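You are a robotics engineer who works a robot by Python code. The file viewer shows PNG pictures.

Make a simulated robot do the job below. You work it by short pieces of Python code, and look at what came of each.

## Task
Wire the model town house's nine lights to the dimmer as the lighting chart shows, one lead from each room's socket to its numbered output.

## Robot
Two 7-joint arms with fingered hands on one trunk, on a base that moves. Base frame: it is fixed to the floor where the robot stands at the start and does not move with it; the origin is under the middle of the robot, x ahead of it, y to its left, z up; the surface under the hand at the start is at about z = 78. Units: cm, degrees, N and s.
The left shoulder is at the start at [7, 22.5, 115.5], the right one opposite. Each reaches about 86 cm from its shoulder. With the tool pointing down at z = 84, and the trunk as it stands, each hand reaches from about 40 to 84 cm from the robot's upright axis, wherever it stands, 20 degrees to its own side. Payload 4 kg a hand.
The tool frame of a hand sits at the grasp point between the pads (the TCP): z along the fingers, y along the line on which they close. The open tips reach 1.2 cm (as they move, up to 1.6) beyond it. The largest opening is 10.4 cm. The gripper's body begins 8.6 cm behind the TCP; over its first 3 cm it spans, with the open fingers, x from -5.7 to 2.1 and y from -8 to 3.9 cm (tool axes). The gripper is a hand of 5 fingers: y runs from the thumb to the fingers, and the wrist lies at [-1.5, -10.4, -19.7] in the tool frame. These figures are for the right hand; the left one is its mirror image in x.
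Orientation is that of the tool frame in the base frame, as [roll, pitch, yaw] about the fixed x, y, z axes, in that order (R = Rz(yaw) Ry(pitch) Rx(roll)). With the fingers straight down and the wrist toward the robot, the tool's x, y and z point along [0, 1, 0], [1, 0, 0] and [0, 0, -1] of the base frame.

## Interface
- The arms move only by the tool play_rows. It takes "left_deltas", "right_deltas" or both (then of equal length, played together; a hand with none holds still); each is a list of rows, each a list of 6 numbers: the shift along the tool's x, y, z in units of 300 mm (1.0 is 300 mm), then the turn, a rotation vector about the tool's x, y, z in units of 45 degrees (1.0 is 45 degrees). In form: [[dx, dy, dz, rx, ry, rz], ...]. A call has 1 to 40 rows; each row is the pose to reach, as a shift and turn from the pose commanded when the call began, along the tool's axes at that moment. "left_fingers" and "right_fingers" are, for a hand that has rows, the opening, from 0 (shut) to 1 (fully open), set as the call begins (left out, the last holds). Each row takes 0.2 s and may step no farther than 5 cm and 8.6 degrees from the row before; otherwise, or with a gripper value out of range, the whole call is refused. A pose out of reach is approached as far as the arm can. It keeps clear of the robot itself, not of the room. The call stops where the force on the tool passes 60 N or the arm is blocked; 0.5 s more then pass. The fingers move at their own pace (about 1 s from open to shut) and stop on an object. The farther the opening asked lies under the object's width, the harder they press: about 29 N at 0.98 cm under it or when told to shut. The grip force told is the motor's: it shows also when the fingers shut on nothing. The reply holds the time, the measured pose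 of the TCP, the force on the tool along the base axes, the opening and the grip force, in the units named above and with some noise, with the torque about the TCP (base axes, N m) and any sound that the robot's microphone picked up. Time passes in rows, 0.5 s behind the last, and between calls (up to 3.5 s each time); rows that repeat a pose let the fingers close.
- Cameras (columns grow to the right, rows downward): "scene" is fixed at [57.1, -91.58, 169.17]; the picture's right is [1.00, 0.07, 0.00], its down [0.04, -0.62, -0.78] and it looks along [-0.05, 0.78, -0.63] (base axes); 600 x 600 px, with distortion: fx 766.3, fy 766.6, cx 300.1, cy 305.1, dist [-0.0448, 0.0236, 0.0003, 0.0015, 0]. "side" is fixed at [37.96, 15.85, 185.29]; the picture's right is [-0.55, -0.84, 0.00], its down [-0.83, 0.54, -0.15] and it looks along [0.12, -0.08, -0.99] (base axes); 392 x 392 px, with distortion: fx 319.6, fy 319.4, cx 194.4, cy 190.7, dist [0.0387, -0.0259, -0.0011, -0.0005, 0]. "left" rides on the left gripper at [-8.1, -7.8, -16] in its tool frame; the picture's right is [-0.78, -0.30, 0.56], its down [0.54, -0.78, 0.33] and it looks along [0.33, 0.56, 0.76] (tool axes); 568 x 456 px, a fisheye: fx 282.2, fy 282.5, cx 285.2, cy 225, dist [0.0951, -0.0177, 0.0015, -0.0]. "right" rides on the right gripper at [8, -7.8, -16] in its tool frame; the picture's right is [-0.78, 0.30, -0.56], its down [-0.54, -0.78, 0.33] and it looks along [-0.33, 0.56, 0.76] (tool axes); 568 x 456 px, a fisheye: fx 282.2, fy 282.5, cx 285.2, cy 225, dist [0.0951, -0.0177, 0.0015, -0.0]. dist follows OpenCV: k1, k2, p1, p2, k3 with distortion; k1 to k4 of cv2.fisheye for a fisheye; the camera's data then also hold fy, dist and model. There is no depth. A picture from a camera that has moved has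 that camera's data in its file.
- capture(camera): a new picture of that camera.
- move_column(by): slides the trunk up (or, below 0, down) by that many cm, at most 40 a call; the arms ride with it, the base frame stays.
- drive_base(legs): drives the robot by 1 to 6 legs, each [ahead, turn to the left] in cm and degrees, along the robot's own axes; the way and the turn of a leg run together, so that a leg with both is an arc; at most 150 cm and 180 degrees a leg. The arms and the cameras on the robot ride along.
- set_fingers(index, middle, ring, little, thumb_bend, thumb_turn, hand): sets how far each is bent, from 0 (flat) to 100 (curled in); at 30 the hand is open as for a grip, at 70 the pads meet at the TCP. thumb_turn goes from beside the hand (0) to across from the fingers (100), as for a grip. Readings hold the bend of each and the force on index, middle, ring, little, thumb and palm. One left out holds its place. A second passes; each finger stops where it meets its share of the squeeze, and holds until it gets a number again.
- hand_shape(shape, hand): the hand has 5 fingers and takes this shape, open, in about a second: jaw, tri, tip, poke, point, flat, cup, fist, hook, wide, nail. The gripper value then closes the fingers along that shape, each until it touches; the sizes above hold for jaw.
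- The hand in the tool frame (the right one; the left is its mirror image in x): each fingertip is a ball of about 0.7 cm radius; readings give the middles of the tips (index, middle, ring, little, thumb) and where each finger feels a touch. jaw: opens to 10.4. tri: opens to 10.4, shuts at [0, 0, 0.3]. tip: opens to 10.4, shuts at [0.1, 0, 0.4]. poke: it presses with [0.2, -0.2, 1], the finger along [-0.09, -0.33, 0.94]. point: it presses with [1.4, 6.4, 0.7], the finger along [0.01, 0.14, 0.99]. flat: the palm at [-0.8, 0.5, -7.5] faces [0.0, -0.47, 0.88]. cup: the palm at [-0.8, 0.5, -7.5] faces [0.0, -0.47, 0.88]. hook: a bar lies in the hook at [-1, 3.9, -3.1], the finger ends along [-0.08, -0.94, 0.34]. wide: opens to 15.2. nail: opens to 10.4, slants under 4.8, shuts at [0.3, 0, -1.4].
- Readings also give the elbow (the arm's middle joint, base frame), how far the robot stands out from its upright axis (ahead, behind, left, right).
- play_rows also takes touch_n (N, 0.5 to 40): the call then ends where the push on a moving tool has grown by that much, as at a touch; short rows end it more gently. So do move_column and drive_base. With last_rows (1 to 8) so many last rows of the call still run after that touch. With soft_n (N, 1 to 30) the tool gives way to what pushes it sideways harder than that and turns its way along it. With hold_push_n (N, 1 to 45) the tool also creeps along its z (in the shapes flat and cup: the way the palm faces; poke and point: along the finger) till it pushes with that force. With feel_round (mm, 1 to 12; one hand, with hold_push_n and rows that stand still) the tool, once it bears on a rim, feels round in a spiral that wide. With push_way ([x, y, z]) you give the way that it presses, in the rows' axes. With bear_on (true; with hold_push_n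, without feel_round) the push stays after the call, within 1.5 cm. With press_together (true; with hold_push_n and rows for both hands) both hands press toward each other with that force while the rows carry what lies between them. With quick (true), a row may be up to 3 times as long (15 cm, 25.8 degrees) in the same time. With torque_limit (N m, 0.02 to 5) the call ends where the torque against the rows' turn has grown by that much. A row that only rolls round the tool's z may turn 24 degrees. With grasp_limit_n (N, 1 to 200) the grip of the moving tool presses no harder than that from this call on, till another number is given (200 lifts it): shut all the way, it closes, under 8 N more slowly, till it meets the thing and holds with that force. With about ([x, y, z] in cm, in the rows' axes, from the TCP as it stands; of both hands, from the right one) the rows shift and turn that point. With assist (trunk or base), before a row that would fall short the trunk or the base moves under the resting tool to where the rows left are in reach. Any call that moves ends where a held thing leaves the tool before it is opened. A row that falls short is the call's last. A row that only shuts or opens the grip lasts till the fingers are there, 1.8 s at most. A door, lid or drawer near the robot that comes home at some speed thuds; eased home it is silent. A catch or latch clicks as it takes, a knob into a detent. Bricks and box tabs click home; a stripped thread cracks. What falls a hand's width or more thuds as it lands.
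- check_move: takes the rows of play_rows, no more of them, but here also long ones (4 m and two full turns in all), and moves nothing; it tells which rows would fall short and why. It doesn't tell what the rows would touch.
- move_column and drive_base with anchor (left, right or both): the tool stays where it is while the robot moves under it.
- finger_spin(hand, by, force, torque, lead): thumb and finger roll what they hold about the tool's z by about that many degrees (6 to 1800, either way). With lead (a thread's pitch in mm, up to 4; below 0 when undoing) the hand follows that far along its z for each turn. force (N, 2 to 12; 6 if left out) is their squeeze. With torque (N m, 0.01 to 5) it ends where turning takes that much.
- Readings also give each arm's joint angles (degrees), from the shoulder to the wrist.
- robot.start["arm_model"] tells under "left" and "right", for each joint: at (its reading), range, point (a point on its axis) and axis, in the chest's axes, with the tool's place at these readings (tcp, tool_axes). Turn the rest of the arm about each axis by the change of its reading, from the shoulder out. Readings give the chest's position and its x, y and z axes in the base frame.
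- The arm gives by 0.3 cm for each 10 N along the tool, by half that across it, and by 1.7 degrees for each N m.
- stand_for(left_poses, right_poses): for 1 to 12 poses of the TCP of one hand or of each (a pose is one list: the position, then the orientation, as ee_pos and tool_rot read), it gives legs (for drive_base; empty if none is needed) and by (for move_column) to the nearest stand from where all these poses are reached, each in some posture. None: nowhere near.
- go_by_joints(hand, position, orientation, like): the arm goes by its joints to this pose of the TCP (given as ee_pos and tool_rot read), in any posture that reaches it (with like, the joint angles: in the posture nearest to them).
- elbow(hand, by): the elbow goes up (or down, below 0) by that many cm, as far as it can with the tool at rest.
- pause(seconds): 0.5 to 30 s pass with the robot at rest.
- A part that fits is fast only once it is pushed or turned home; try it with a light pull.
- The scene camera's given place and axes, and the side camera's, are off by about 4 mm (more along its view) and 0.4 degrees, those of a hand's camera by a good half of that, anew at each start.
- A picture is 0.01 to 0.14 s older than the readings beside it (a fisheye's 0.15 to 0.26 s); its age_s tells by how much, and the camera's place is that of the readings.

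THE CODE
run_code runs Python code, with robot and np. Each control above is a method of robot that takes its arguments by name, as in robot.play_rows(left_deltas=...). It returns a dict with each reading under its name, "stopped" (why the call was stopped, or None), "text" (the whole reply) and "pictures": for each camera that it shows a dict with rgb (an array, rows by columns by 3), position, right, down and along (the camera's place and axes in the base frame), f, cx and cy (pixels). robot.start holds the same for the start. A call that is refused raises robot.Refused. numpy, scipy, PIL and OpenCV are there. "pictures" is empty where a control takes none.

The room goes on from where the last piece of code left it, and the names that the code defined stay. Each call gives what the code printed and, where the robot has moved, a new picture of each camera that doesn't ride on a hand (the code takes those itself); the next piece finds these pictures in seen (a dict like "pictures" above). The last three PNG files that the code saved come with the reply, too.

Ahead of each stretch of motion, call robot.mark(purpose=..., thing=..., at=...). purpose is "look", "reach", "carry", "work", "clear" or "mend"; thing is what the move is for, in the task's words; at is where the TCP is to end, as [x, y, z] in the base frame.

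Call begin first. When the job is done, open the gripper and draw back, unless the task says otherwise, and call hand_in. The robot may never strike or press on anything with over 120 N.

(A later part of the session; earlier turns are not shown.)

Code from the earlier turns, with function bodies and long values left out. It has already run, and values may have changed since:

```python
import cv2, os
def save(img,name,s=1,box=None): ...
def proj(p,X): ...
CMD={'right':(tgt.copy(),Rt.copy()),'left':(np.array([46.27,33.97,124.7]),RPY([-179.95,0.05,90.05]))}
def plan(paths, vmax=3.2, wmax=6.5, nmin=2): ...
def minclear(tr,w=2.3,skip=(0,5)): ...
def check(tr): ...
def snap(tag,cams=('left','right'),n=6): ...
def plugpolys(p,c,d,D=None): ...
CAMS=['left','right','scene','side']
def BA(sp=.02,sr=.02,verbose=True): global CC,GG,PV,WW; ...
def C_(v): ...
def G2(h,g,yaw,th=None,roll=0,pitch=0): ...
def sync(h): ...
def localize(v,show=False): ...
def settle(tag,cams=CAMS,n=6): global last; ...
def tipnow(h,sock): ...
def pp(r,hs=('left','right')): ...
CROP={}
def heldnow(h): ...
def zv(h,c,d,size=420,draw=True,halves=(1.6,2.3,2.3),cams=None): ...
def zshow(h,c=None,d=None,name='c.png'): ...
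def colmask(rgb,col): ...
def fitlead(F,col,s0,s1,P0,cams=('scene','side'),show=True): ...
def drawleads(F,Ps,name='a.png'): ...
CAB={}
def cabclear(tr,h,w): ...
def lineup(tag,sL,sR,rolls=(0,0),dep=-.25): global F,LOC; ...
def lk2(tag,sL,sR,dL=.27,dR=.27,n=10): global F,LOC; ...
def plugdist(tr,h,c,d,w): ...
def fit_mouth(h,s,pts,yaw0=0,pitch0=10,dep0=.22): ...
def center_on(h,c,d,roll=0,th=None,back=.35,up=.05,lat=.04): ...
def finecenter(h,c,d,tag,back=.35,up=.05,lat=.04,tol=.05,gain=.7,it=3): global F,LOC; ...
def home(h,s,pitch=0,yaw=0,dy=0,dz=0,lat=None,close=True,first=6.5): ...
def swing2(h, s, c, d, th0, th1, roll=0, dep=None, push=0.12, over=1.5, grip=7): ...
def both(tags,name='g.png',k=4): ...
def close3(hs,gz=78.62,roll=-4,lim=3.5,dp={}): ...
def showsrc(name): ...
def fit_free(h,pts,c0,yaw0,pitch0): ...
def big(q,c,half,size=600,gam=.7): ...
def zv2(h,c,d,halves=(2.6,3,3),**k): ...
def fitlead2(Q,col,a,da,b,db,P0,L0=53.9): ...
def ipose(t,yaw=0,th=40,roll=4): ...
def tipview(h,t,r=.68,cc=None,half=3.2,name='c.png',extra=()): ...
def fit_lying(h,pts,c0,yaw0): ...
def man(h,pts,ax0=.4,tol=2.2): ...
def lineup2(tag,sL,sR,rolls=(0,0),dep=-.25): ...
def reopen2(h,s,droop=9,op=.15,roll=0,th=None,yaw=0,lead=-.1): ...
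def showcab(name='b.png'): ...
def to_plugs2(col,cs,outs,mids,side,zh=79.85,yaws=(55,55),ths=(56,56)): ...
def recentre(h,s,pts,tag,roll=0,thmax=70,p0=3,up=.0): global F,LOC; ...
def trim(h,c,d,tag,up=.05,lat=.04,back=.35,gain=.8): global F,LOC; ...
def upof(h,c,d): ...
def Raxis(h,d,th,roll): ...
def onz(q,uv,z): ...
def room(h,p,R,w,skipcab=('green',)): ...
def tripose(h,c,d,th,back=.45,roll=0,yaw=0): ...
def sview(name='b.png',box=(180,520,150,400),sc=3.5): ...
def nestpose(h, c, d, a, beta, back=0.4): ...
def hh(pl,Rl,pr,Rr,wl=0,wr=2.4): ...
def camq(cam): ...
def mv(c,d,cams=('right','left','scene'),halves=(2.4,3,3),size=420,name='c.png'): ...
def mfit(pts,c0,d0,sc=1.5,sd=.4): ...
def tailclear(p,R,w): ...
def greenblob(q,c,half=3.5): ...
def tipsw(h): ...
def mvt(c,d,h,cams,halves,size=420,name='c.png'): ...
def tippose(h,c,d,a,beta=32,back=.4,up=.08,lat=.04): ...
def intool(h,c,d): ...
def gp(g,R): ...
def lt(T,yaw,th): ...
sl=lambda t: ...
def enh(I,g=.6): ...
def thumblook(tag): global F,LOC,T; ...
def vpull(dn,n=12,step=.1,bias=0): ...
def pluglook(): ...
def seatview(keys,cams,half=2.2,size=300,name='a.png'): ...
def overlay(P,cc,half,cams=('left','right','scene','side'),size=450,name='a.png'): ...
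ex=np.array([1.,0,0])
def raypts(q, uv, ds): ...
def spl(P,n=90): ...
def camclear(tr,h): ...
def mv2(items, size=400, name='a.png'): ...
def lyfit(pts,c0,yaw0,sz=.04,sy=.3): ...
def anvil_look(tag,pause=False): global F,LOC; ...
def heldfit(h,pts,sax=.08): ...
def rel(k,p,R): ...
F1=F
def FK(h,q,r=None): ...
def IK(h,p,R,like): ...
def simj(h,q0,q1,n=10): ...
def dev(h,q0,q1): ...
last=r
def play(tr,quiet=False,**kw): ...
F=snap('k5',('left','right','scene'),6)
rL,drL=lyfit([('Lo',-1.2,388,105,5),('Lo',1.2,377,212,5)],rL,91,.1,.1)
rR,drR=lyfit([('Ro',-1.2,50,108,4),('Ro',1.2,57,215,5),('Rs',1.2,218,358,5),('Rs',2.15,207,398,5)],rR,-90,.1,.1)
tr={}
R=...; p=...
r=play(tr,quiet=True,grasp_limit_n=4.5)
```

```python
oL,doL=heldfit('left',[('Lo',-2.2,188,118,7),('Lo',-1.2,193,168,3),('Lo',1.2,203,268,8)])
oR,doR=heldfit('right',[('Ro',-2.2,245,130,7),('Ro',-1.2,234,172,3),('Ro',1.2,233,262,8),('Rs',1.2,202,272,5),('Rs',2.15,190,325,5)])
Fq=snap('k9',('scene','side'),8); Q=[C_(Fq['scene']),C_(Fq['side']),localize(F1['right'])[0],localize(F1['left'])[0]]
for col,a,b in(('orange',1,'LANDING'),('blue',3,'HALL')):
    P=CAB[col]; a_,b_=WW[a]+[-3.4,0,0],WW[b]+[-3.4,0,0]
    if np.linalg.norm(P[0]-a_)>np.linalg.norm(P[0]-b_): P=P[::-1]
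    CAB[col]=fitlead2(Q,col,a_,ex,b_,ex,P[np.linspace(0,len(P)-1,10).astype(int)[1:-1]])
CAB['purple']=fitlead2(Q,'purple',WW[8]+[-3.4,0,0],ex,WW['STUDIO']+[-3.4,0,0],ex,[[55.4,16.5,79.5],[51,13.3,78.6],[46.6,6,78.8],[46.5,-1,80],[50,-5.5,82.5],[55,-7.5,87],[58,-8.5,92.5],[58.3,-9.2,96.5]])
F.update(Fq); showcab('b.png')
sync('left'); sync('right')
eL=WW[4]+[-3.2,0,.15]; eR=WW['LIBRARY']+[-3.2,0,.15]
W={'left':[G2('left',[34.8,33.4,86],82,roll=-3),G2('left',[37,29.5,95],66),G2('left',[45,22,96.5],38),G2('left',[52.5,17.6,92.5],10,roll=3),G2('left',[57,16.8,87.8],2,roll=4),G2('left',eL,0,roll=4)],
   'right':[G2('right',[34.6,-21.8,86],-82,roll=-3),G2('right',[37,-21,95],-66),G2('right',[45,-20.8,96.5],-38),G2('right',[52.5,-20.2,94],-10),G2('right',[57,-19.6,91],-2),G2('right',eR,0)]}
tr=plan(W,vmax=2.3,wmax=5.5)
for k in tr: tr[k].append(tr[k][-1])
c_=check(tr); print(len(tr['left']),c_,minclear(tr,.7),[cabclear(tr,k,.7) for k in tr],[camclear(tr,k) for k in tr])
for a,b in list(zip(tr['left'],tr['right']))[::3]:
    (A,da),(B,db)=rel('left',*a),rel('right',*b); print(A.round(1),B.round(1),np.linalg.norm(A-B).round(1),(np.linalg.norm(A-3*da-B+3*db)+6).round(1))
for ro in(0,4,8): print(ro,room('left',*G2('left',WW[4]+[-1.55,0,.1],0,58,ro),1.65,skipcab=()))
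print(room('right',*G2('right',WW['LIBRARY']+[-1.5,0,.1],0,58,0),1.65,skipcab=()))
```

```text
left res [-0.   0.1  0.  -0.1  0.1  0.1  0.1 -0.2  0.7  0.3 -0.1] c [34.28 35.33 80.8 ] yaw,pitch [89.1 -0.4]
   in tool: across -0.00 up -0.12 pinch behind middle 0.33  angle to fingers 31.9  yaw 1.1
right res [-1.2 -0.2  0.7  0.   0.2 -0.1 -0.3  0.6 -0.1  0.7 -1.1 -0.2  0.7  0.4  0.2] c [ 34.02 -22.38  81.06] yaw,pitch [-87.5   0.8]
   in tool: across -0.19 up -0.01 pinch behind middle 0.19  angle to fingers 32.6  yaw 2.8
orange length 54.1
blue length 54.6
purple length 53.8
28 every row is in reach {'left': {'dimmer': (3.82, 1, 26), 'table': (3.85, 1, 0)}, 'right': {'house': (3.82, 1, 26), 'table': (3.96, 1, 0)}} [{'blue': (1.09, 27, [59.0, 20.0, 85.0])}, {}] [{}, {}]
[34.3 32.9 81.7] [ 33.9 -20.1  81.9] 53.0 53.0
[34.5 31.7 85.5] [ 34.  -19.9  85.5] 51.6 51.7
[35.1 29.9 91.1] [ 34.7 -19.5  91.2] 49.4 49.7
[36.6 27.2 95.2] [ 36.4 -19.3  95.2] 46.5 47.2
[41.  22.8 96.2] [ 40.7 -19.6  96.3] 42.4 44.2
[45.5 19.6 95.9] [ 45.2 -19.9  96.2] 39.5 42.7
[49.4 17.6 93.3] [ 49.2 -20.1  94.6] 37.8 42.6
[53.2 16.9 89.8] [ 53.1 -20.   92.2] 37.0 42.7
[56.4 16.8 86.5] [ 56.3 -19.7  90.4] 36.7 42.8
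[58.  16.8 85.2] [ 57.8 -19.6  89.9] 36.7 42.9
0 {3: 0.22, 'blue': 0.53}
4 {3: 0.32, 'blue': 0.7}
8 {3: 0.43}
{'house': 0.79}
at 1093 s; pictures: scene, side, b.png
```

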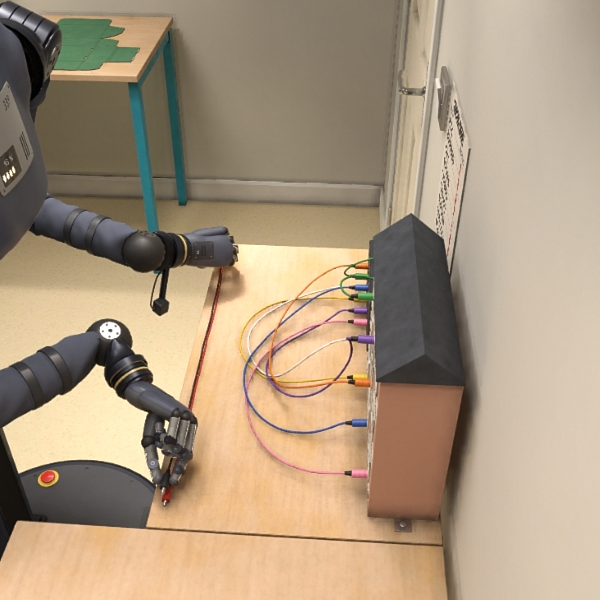

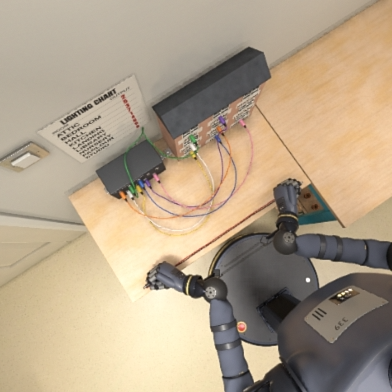

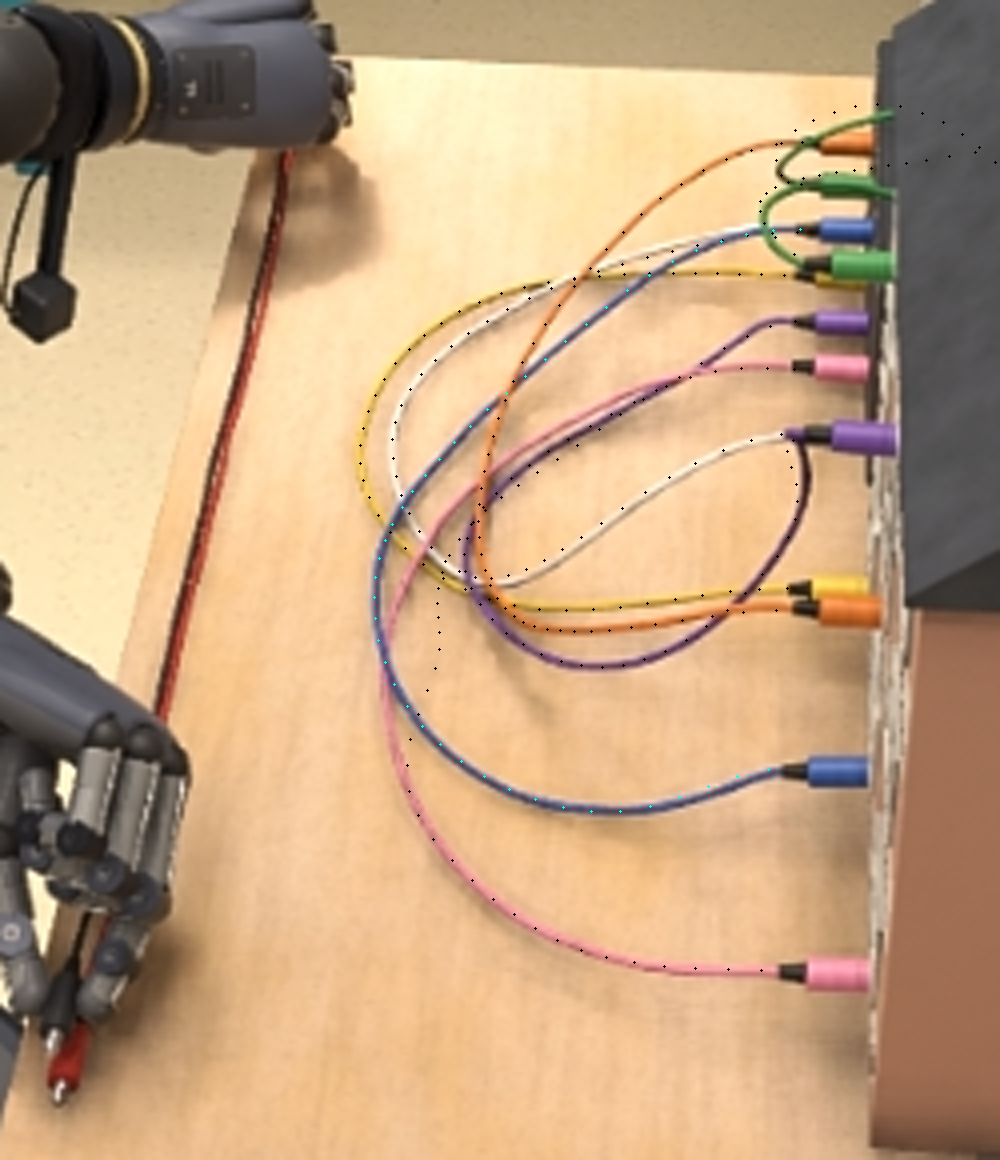

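```python
r=play(tr,quiet=True,grasp_limit_n=5); pp(r); print([np.round(r[k+'_joint angles']) for k in tr])
F=settle('k10',CAMS,10); LOC={k:localize(F[k],True) for k in('left','right')}
for k,s,nm in(('left',4,'b.png'),('right','LIBRARY','c.png')): print(k,tipnow(k,s),LOC[k][1].round(2),CMD[k][0].round(2)); zshow(k,name=nm)
save(np.hstack([cv2.resize(F[k]['rgb'],None,fx=1.5,fy=1.5) for k in('left','right')]),'a.png')
```

```text
left pos [59.42, 16.81, 85.31] w 0.7 g 3.4 ff 2.7 2.8 ang [-8, 0] tips [-0.11, 1.2, 0.37] [0.03, -1.17, 0.4] F [0.5, -0.2, -0.5] None
right pos [59.4, -19.28, 90.01] w 0.62 g 3.1 ff 3.8 3.7 ang [5, 5] tips [0.06, 1.02, 0.33] [-0.11, -1.28, 0.34] F [-0.3, -0.9, -1.0] None
[array([ 34.,  47., -65.,  93.,  37., -11., -56.]), array([ 46.,  56., -78.,  98.,  27.,  -5., -34.])]
  localize left [-0.04 -0.03  0.08 -0.01 -0.01 -0.02] 10 pts, median err 0.27 max 0.9
  localize right [-0.07  0.06  0.01 -0.03 -0.03  0.02] 11 pts, median err 0.13 max 0.3
left [-0.85 -0.1  -0.04] [59.41 16.67 85.41] [59.55 16.75 85.47]
   left relief end, rear, front, tip: [[211, 112], [218, 169], [230, 288], [235, 329]]
   right relief end, rear, front, tip: [[257, 42], [243, 127], [211, 325], [199, 401]]
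   scene relief end, rear, front, tip: [[25, 220], [116, 225], [334, 237], [421, 241]]
right [-0.93 -0.04  0.06] [ 59.43 -19.31  89.98] [ 59.5  -19.34  90.09]
   right relief end, rear, front, tip: [[224, 124], [223, 175], [221, 279], [221, 314]]
   left relief end, rear, front, tip: [[166, 40], [193, 125], [256, 321], [281, 396]]
   scene relief end, rear, front, tip: [[28, 222], [118, 222], [335, 224], [420, 225]]
at 1100 s; pictures: scene, side, b.png, c.png, a.png
```

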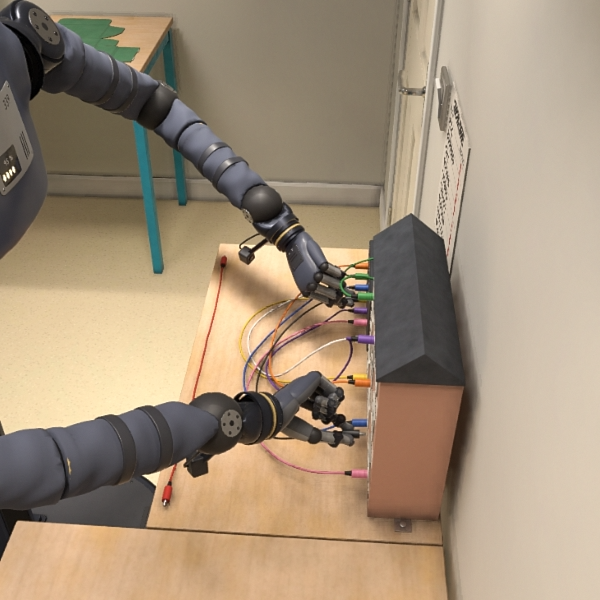

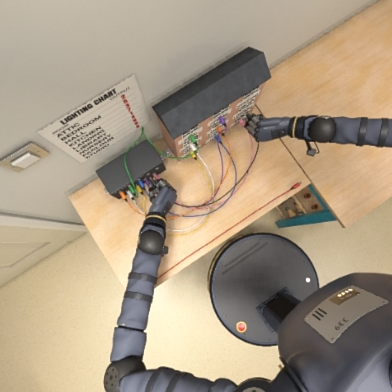

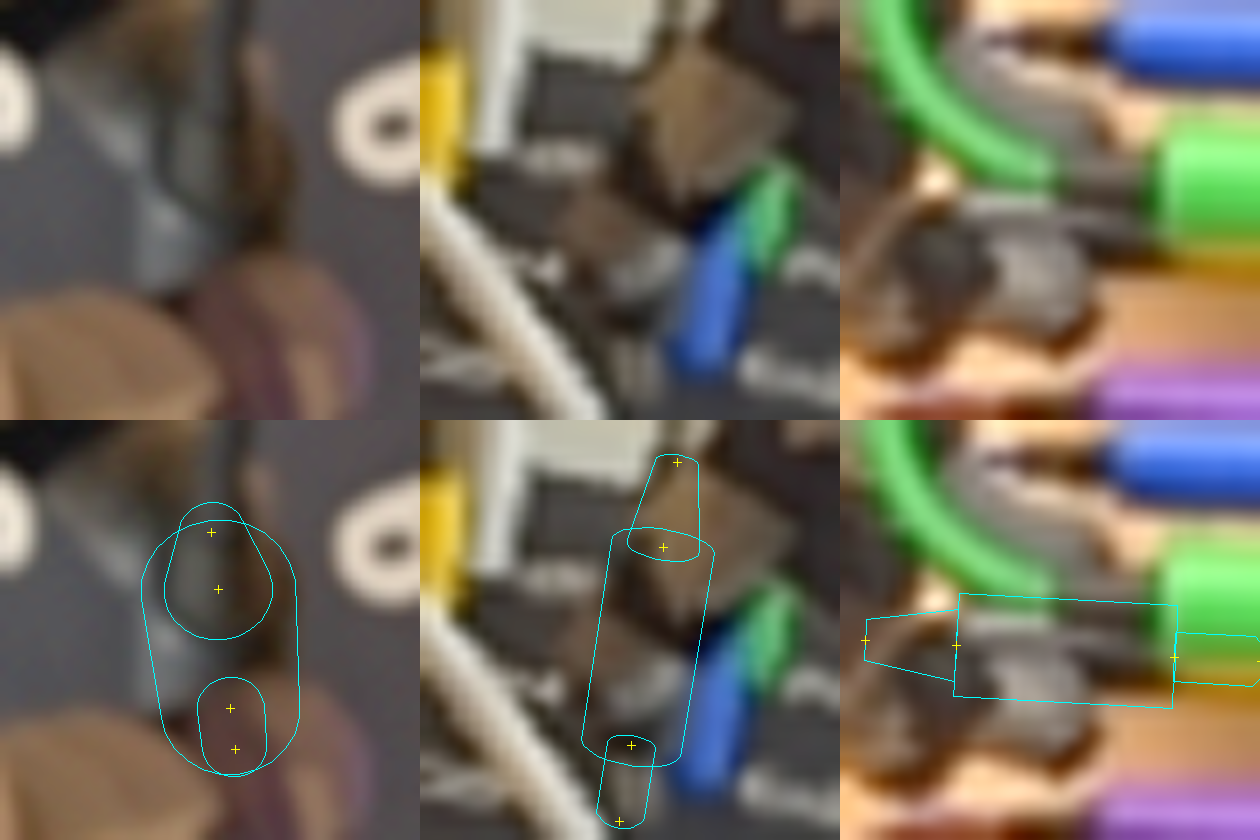

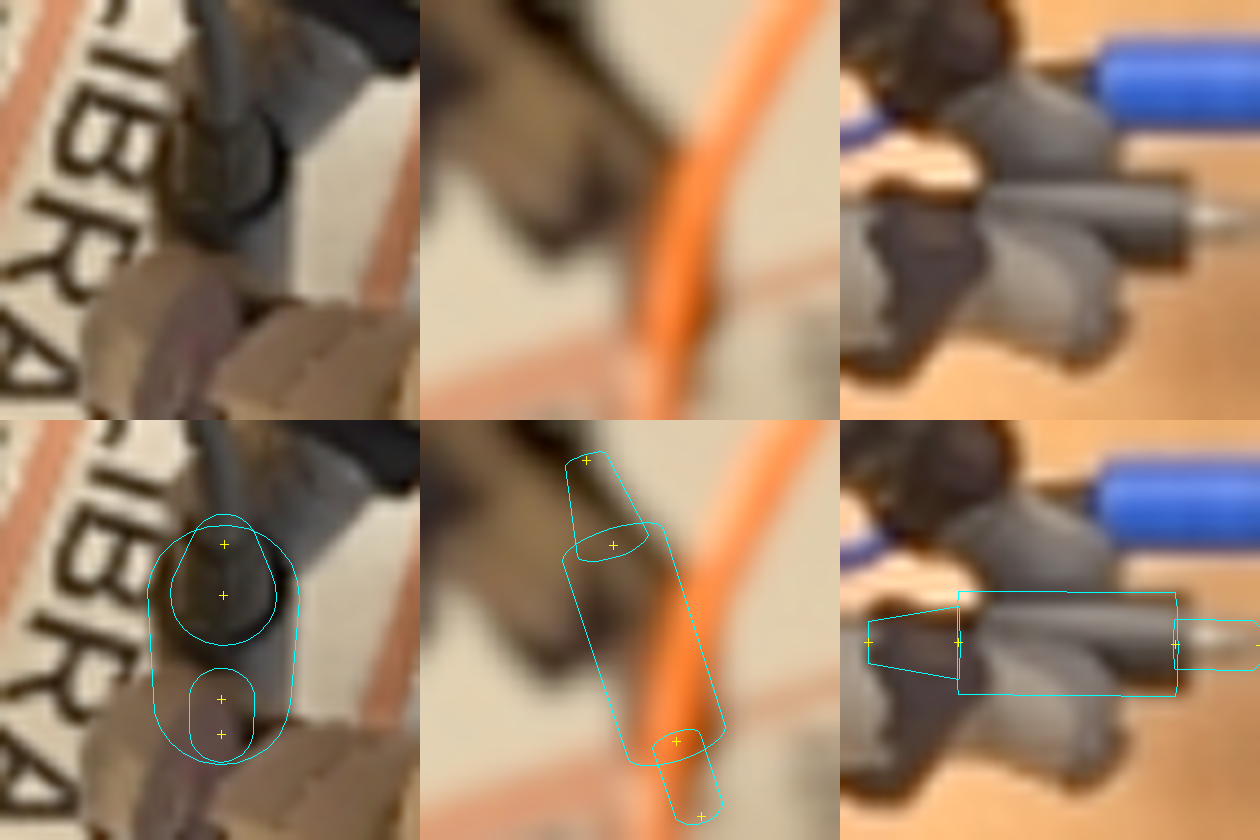

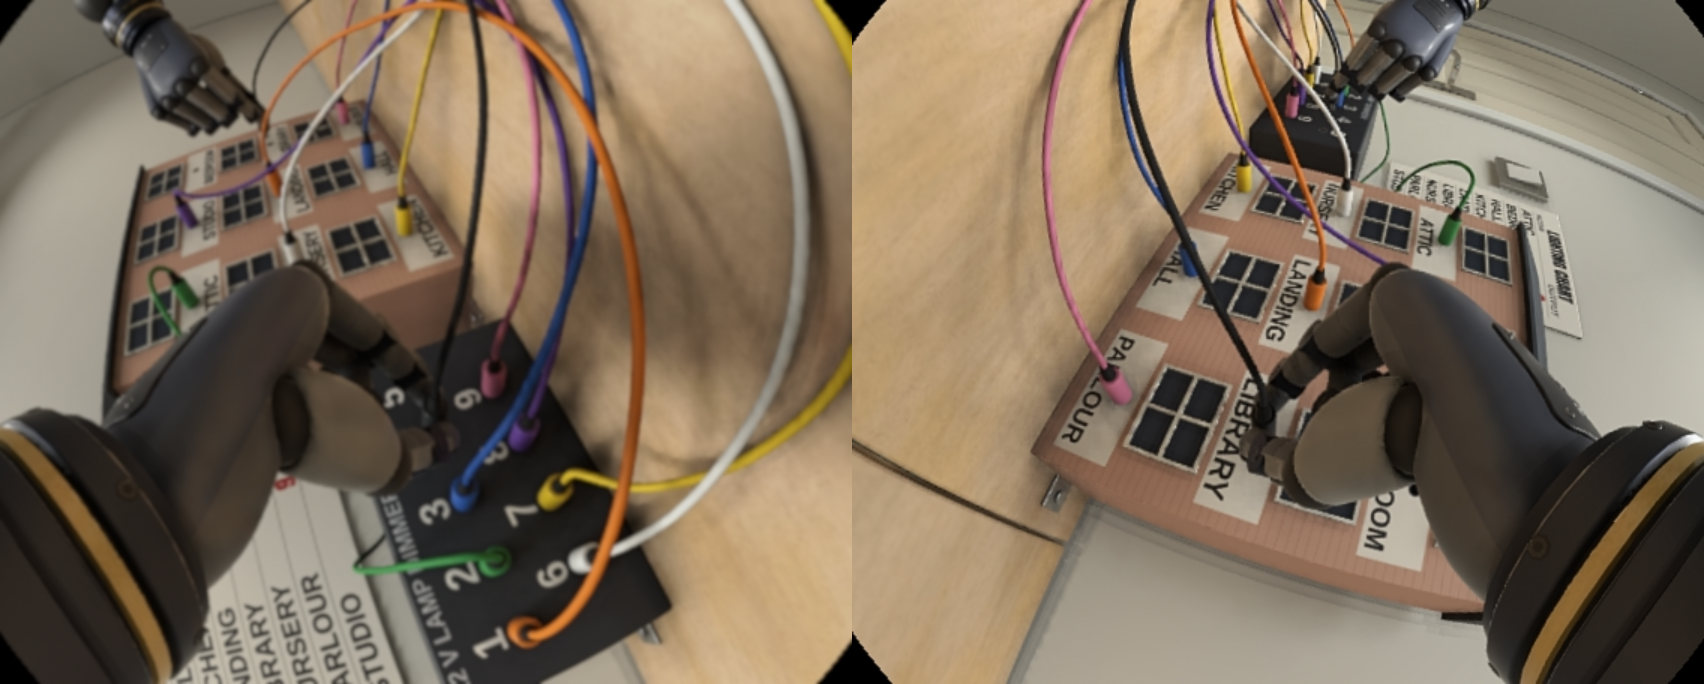

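```python
def zhc(h,n=30,name='a.png',size=420,c=None,d=None):
    global F,LOC
    if n: F=snap('hc',CAMS,n); LOC={k:localize(F[k]) for k in('left','right')}
    if c is None: c,d=heldnow(h)
    zv(h,c,d); o='left' if h=='right' else 'right'; ims=[];ims2=[]
    for cam in(h,o,'scene','side'):
        if cam=='side':
            q=camq('side'); uv=proj(q,c); m=8; u0,v0=int(uv[0])-m,int(uv[1])-m; k=size/(2*m); CROP[h,'side']=(q,u0,v0,k)
        q,u0,v0,k=CROP[h,cam]; m2=int(round(size/k)); I=q['rgb'][v0:v0+m2,u0:u0+m2].astype(float)
        L=np.log(I+4); lo,hi=np.percentile(L,1),np.percentile(L,80 if cam==h else 90); A=np.clip((L-lo)/(hi-lo)*230,0,255).astype(np.uint8)
        im=cv2.resize(A,(size,size),interpolation=cv2.INTER_CUBIC); ims.append(im.copy())
        for pl in plugpolys(q,c,d)[:3]: cv2.polylines(im,[np.round(cv2.convexHull(((pl-[u0,v0]+.5)*k-.5).astype(np.float32))).astype(np.int32)],True,(0,255,255),1)
        P=[((proj(q,c+d*s)-[u0,v0]+.5)*k-.5).round(0).astype(int).tolist() for s in(-2.2,-1.2,1.2,2.15)]
        for p in P: cv2.drawMarker(im,tuple(p),(255,255,0),0,8,1)
        if cam=='side': print('   side',P)
        ims2.append(im)
    save(np.vstack([np.hstack(ims),np.hstack(ims2)]),name)
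zhc('left',30,'a.png'); zhc('right',0,'b.png'); print(F['left']['rgb'].dtype)
```

```text
left relief end, rear, front, tip: [[211, 112], [218, 169], [230, 288], [235, 329]]
   right relief end, rear, front, tip: [[256, 42], [243, 127], [211, 325], [199, 401]]
   scene relief end, rear, front, tip: [[25, 220], [116, 225], [334, 237], [421, 241]]
   side [[323, 379], [280, 310], [177, 146], [136, 81]]
   right relief end, rear, front, tip: [[224, 124], [223, 175], [221, 279], [221, 314]]
   left relief end, rear, front, tip: [[166, 40], [192, 125], [256, 321], [280, 396]]
   scene relief end, rear, front, tip: [[28, 222], [118, 222], [335, 224], [420, 225]]
   side [[347, 372], [296, 307], [174, 150], [126, 88]]
uint8
at 1100 s; pictures: a.png, b.png
```

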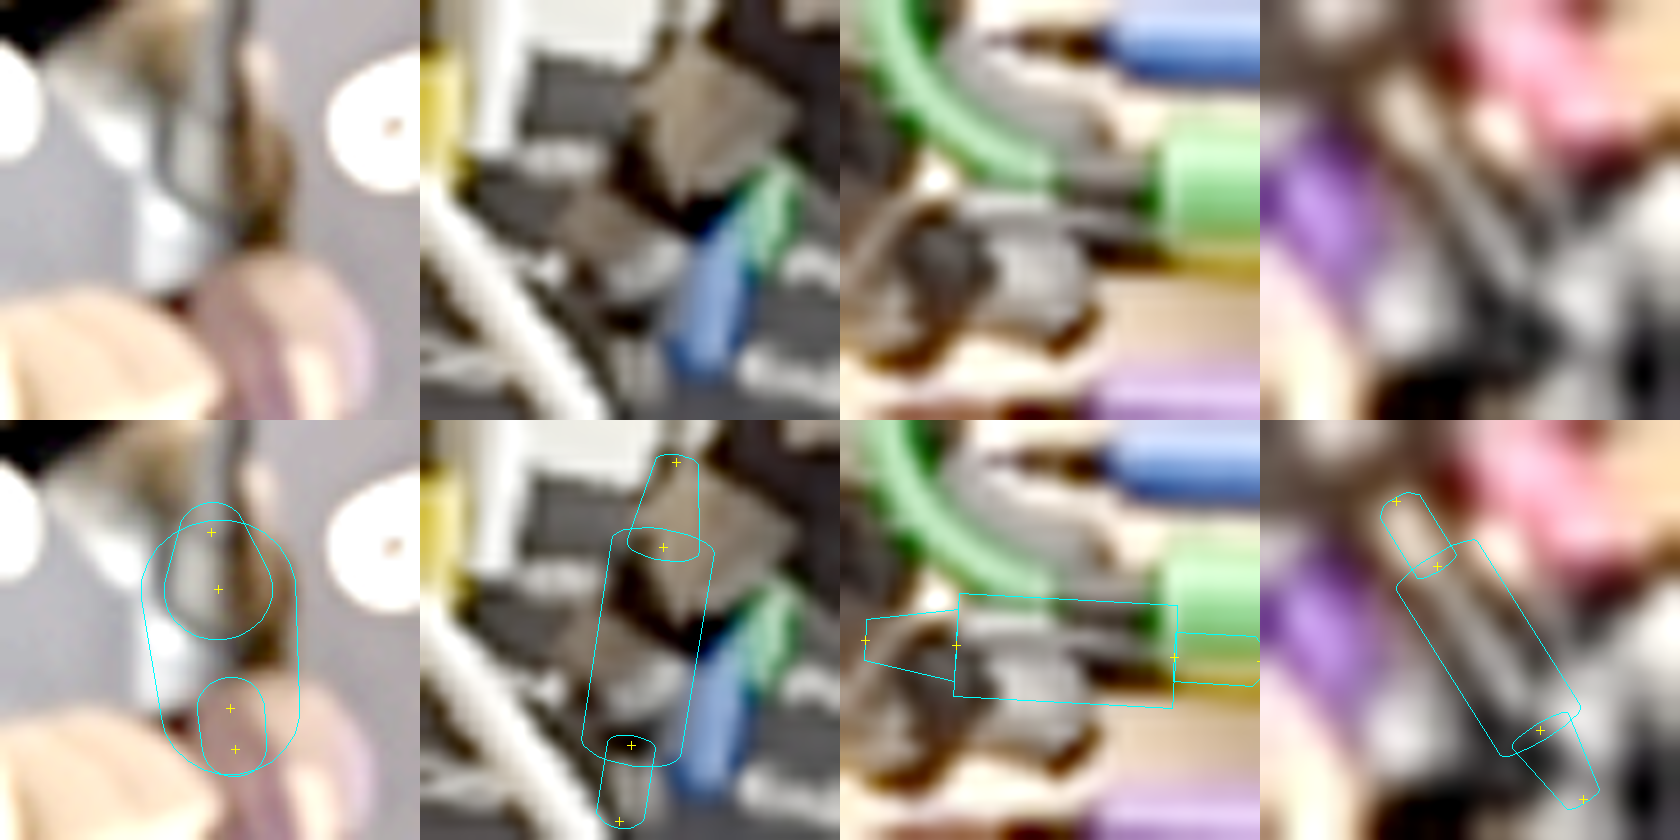

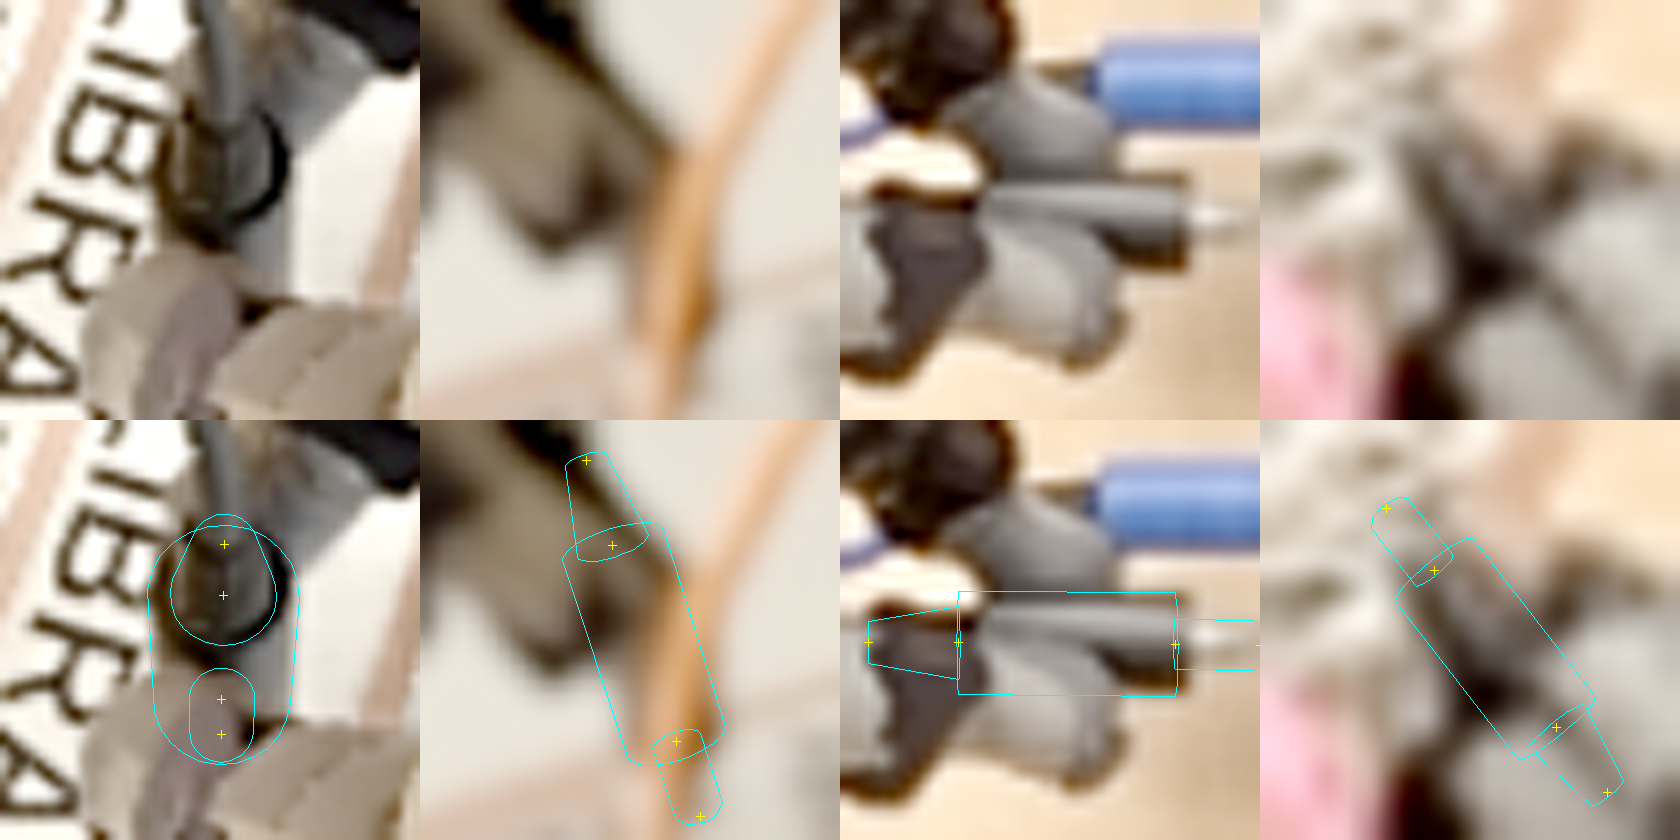

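```python
cL,dL=man('left',[('left',-1.2,222,157,3),('left',1.2,206,277,5),('side',-1.2,274,306,12),('side',1.2,178,150,10),('side',2.15,137,88,10),('right',1.7,215,360,12)],.33); print(upof('left',cL,dL),tipnow('left',4))
cR,dR=man('right',[('right',-1.2,222,167,3),('right',1.2,227,278,5),('scene',-1.2,133,222,9),('scene',1.2,345,224,4)],.25); print(upof('right',cR,dR),tipnow('right','LIBRARY'))
zhc('left',0,'a.png'); zhc('right',0,'b.png')
```

```text
left x [-0.08  0.03  0.12  1.93  4.4 ] sd [0.06 0.03 0.02 1.03 1.05] res [-0.1  0.   0.9  0.6  1.1  0.8  0.8 -0.3  0.9 -0.8  1.4  0.5 -0.2  0.3  0.6  0.3  0.5] 
   c [59.95 16.63 85.14] yaw,pitch [-2.   4.2] tip [62.1  16.56 85.3 ]
   plug from G: across 0.06 (want .04) up -0.09 (want -.05) pinch behind middle 0.22
(np.float64(-0.08993859172944382), np.float64(0.05506563393831469)) [-0.96 -0.2   0.17]
right x [0.08 0.   0.16 1.16 1.6 ] sd [0.04 0.03 0.02 1.06 1.04] res [-0.2  0.1 -0.9  0.5 -0.5 -0.6 -0.  -1.   0.2  0.   0.8  0.2  0.2] 
   c [ 60.06 -19.42  89.76] yaw,pitch [1.  1.6] tip [ 62.2  -19.38  89.82]
   plug from G: across -0.12 (want .04) up -0.03 (want -.05) pinch behind middle 0.31
(np.float64(-0.033415292819012295), np.float64(-0.11502218909520177)) [-0.81 -0.04  0.08]
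   left relief end, rear, front, tip: [[227, 106], [222, 166], [211, 289], [207, 331]]
   right relief end, rear, front, tip: [[232, 31], [225, 119], [208, 322], [202, 400]]
   scene relief end, rear, front, tip: [[32, 229], [123, 230], [341, 231], [428, 232]]
   side [[330, 386], [287, 316], [186, 147], [146, 80]]
   right relief end, rear, front, tip: [[222, 117], [222, 174], [223, 293], [223, 333]]
   left relief end, rear, front, tip: [[175, 38], [200, 122], [259, 317], [282, 391]]
   scene relief end, rear, front, tip: [[26, 217], [116, 219], [332, 223], [418, 224]]
   side [[332, 373], [283, 305], [166, 144], [120, 80]]
at 1100 s; pictures: a.png, b.png
```

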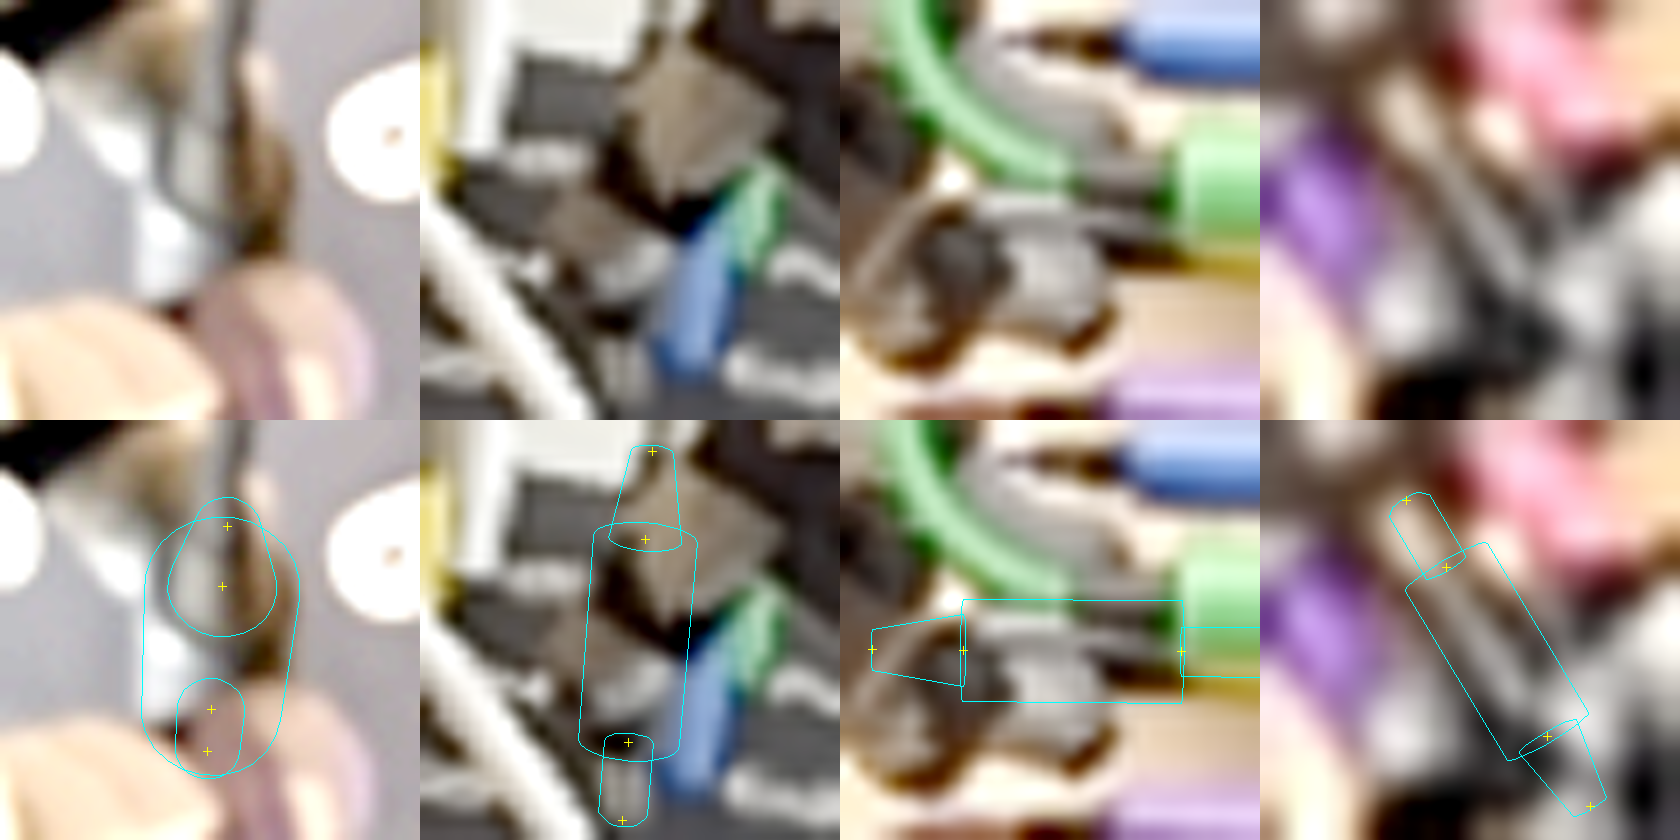

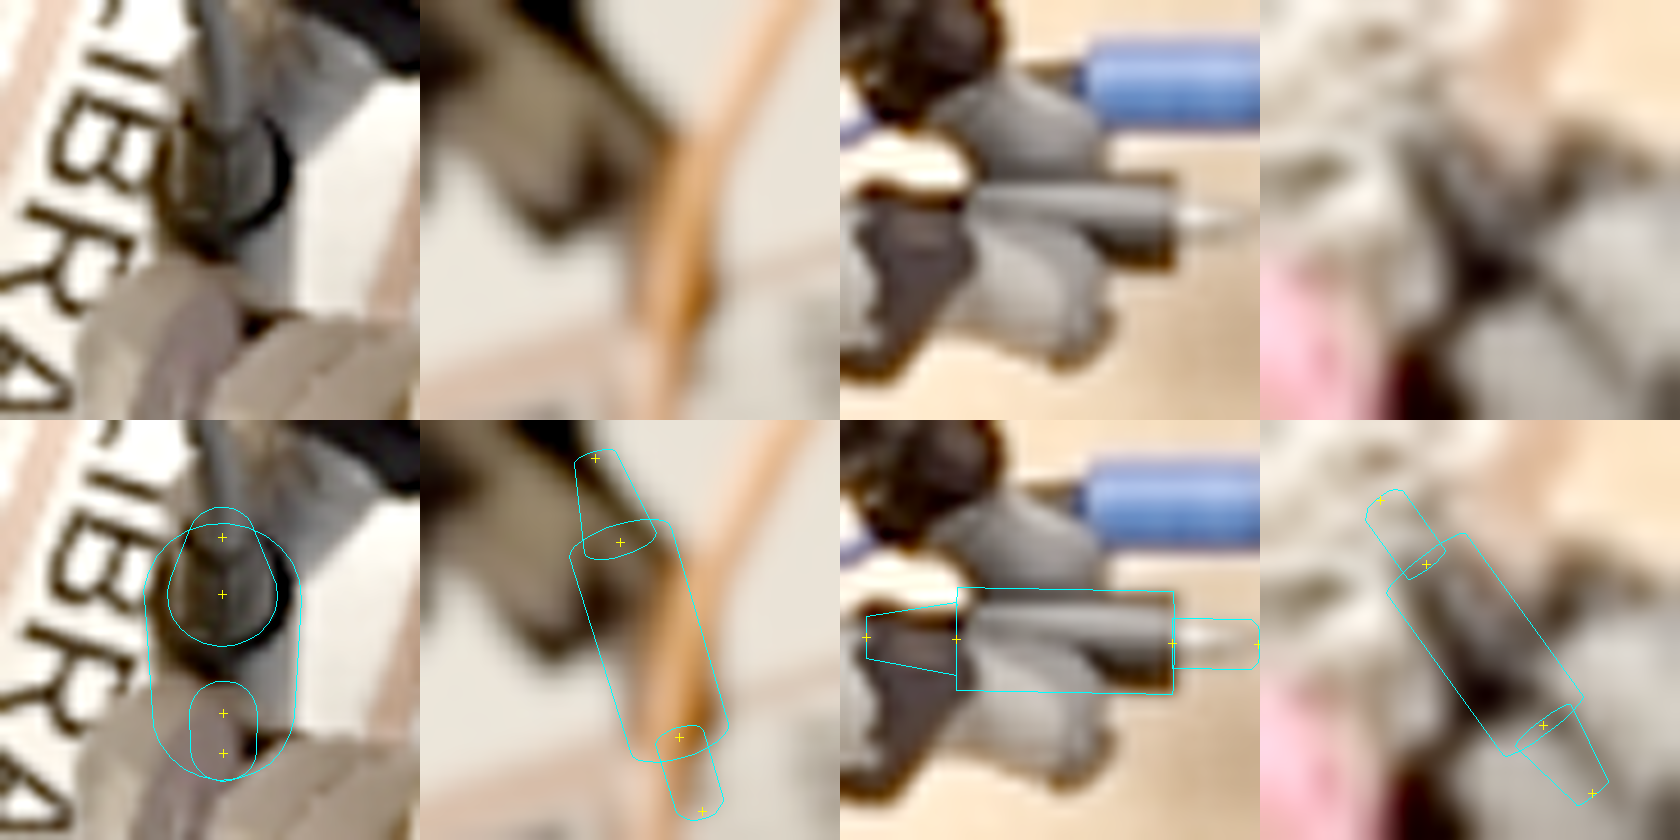

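```python
sync('left'); sync('right')
robot.mark(purpose='carry',thing='black lead, plugs into output 4 and the library socket',at=list(CMD['right'][0]+[1.1,0,0]))
lineup2('k11',4,'LIBRARY',(4,0),dep=-.25); zhc('left',16,'b.png'); zhc('right',0,'c.png'); print(tipnow('left',4),tipnow('right','LIBRARY'),last['left_joint angles'],last['right_joint angles'])
```

```text
left move [0.73 0.11 0.03] turn 4.7
right move [ 0.57  0.09 -0.  ] turn 1.9
left tip [-0.29  0.02 -0.05] tool [60.1  16.81 85.39] cmd [60.14 16.78 85.44] reading [60.13, 16.8, 85.29] (2.8, 2.8)
   left relief end, rear, front, tip: [[227, 106], [222, 166], [211, 289], [207, 331]]
   right relief end, rear, front, tip: [[249, 39], [239, 125], [213, 324], [204, 400]]
   scene relief end, rear, front, tip: [[28, 219], [119, 224], [337, 234], [424, 238]]
right tip [-0.22  0.06 -0.  ] tool [ 60.03 -19.15  89.97] cmd [ 60.   -19.22  89.98] reading [60.04, -19.05, 89.94] (3.4, 3.5)
   right relief end, rear, front, tip: [[222, 117], [222, 174], [223, 293], [223, 333]]
   left relief end, rear, front, tip: [[176, 40], [196, 126], [244, 326], [263, 402]]
   scene relief end, rear, front, tip: [[18, 218], [108, 222], [324, 233], [410, 237]]
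   left relief end, rear, front, tip: [[227, 106], [222, 166], [211, 289], [207, 331]]
   right relief end, rear, front, tip: [[249, 39], [239, 125], [213, 324], [204, 400]]
   scene relief end, rear, front, tip: [[28, 219], [119, 224], [337, 234], [424, 238]]
   side [[320, 396], [276, 328], [171, 165], [129, 100]]
   right relief end, rear, front, tip: [[222, 117], [222, 174], [223, 293], [223, 333]]
   left relief end, rear, front, tip: [[176, 39], [196, 126], [244, 326], [263, 402]]
   scene relief end, rear, front, tip: [[18, 218], [108, 222], [324, 233], [410, 237]]
   side [[344, 392], [296, 325], [181, 164], [136, 100]]
[-0.29  0.02 -0.05] [-0.22  0.06 -0.  ] [37.9, 46.3, -68.1, 91.7, 41.7, -14.8, -54.7] [48.5, 54.7, -80.1, 96.8, 28.9, -6.6, -32.9]
at 1101 s; pictures: scene, side, b.png, c.png
```

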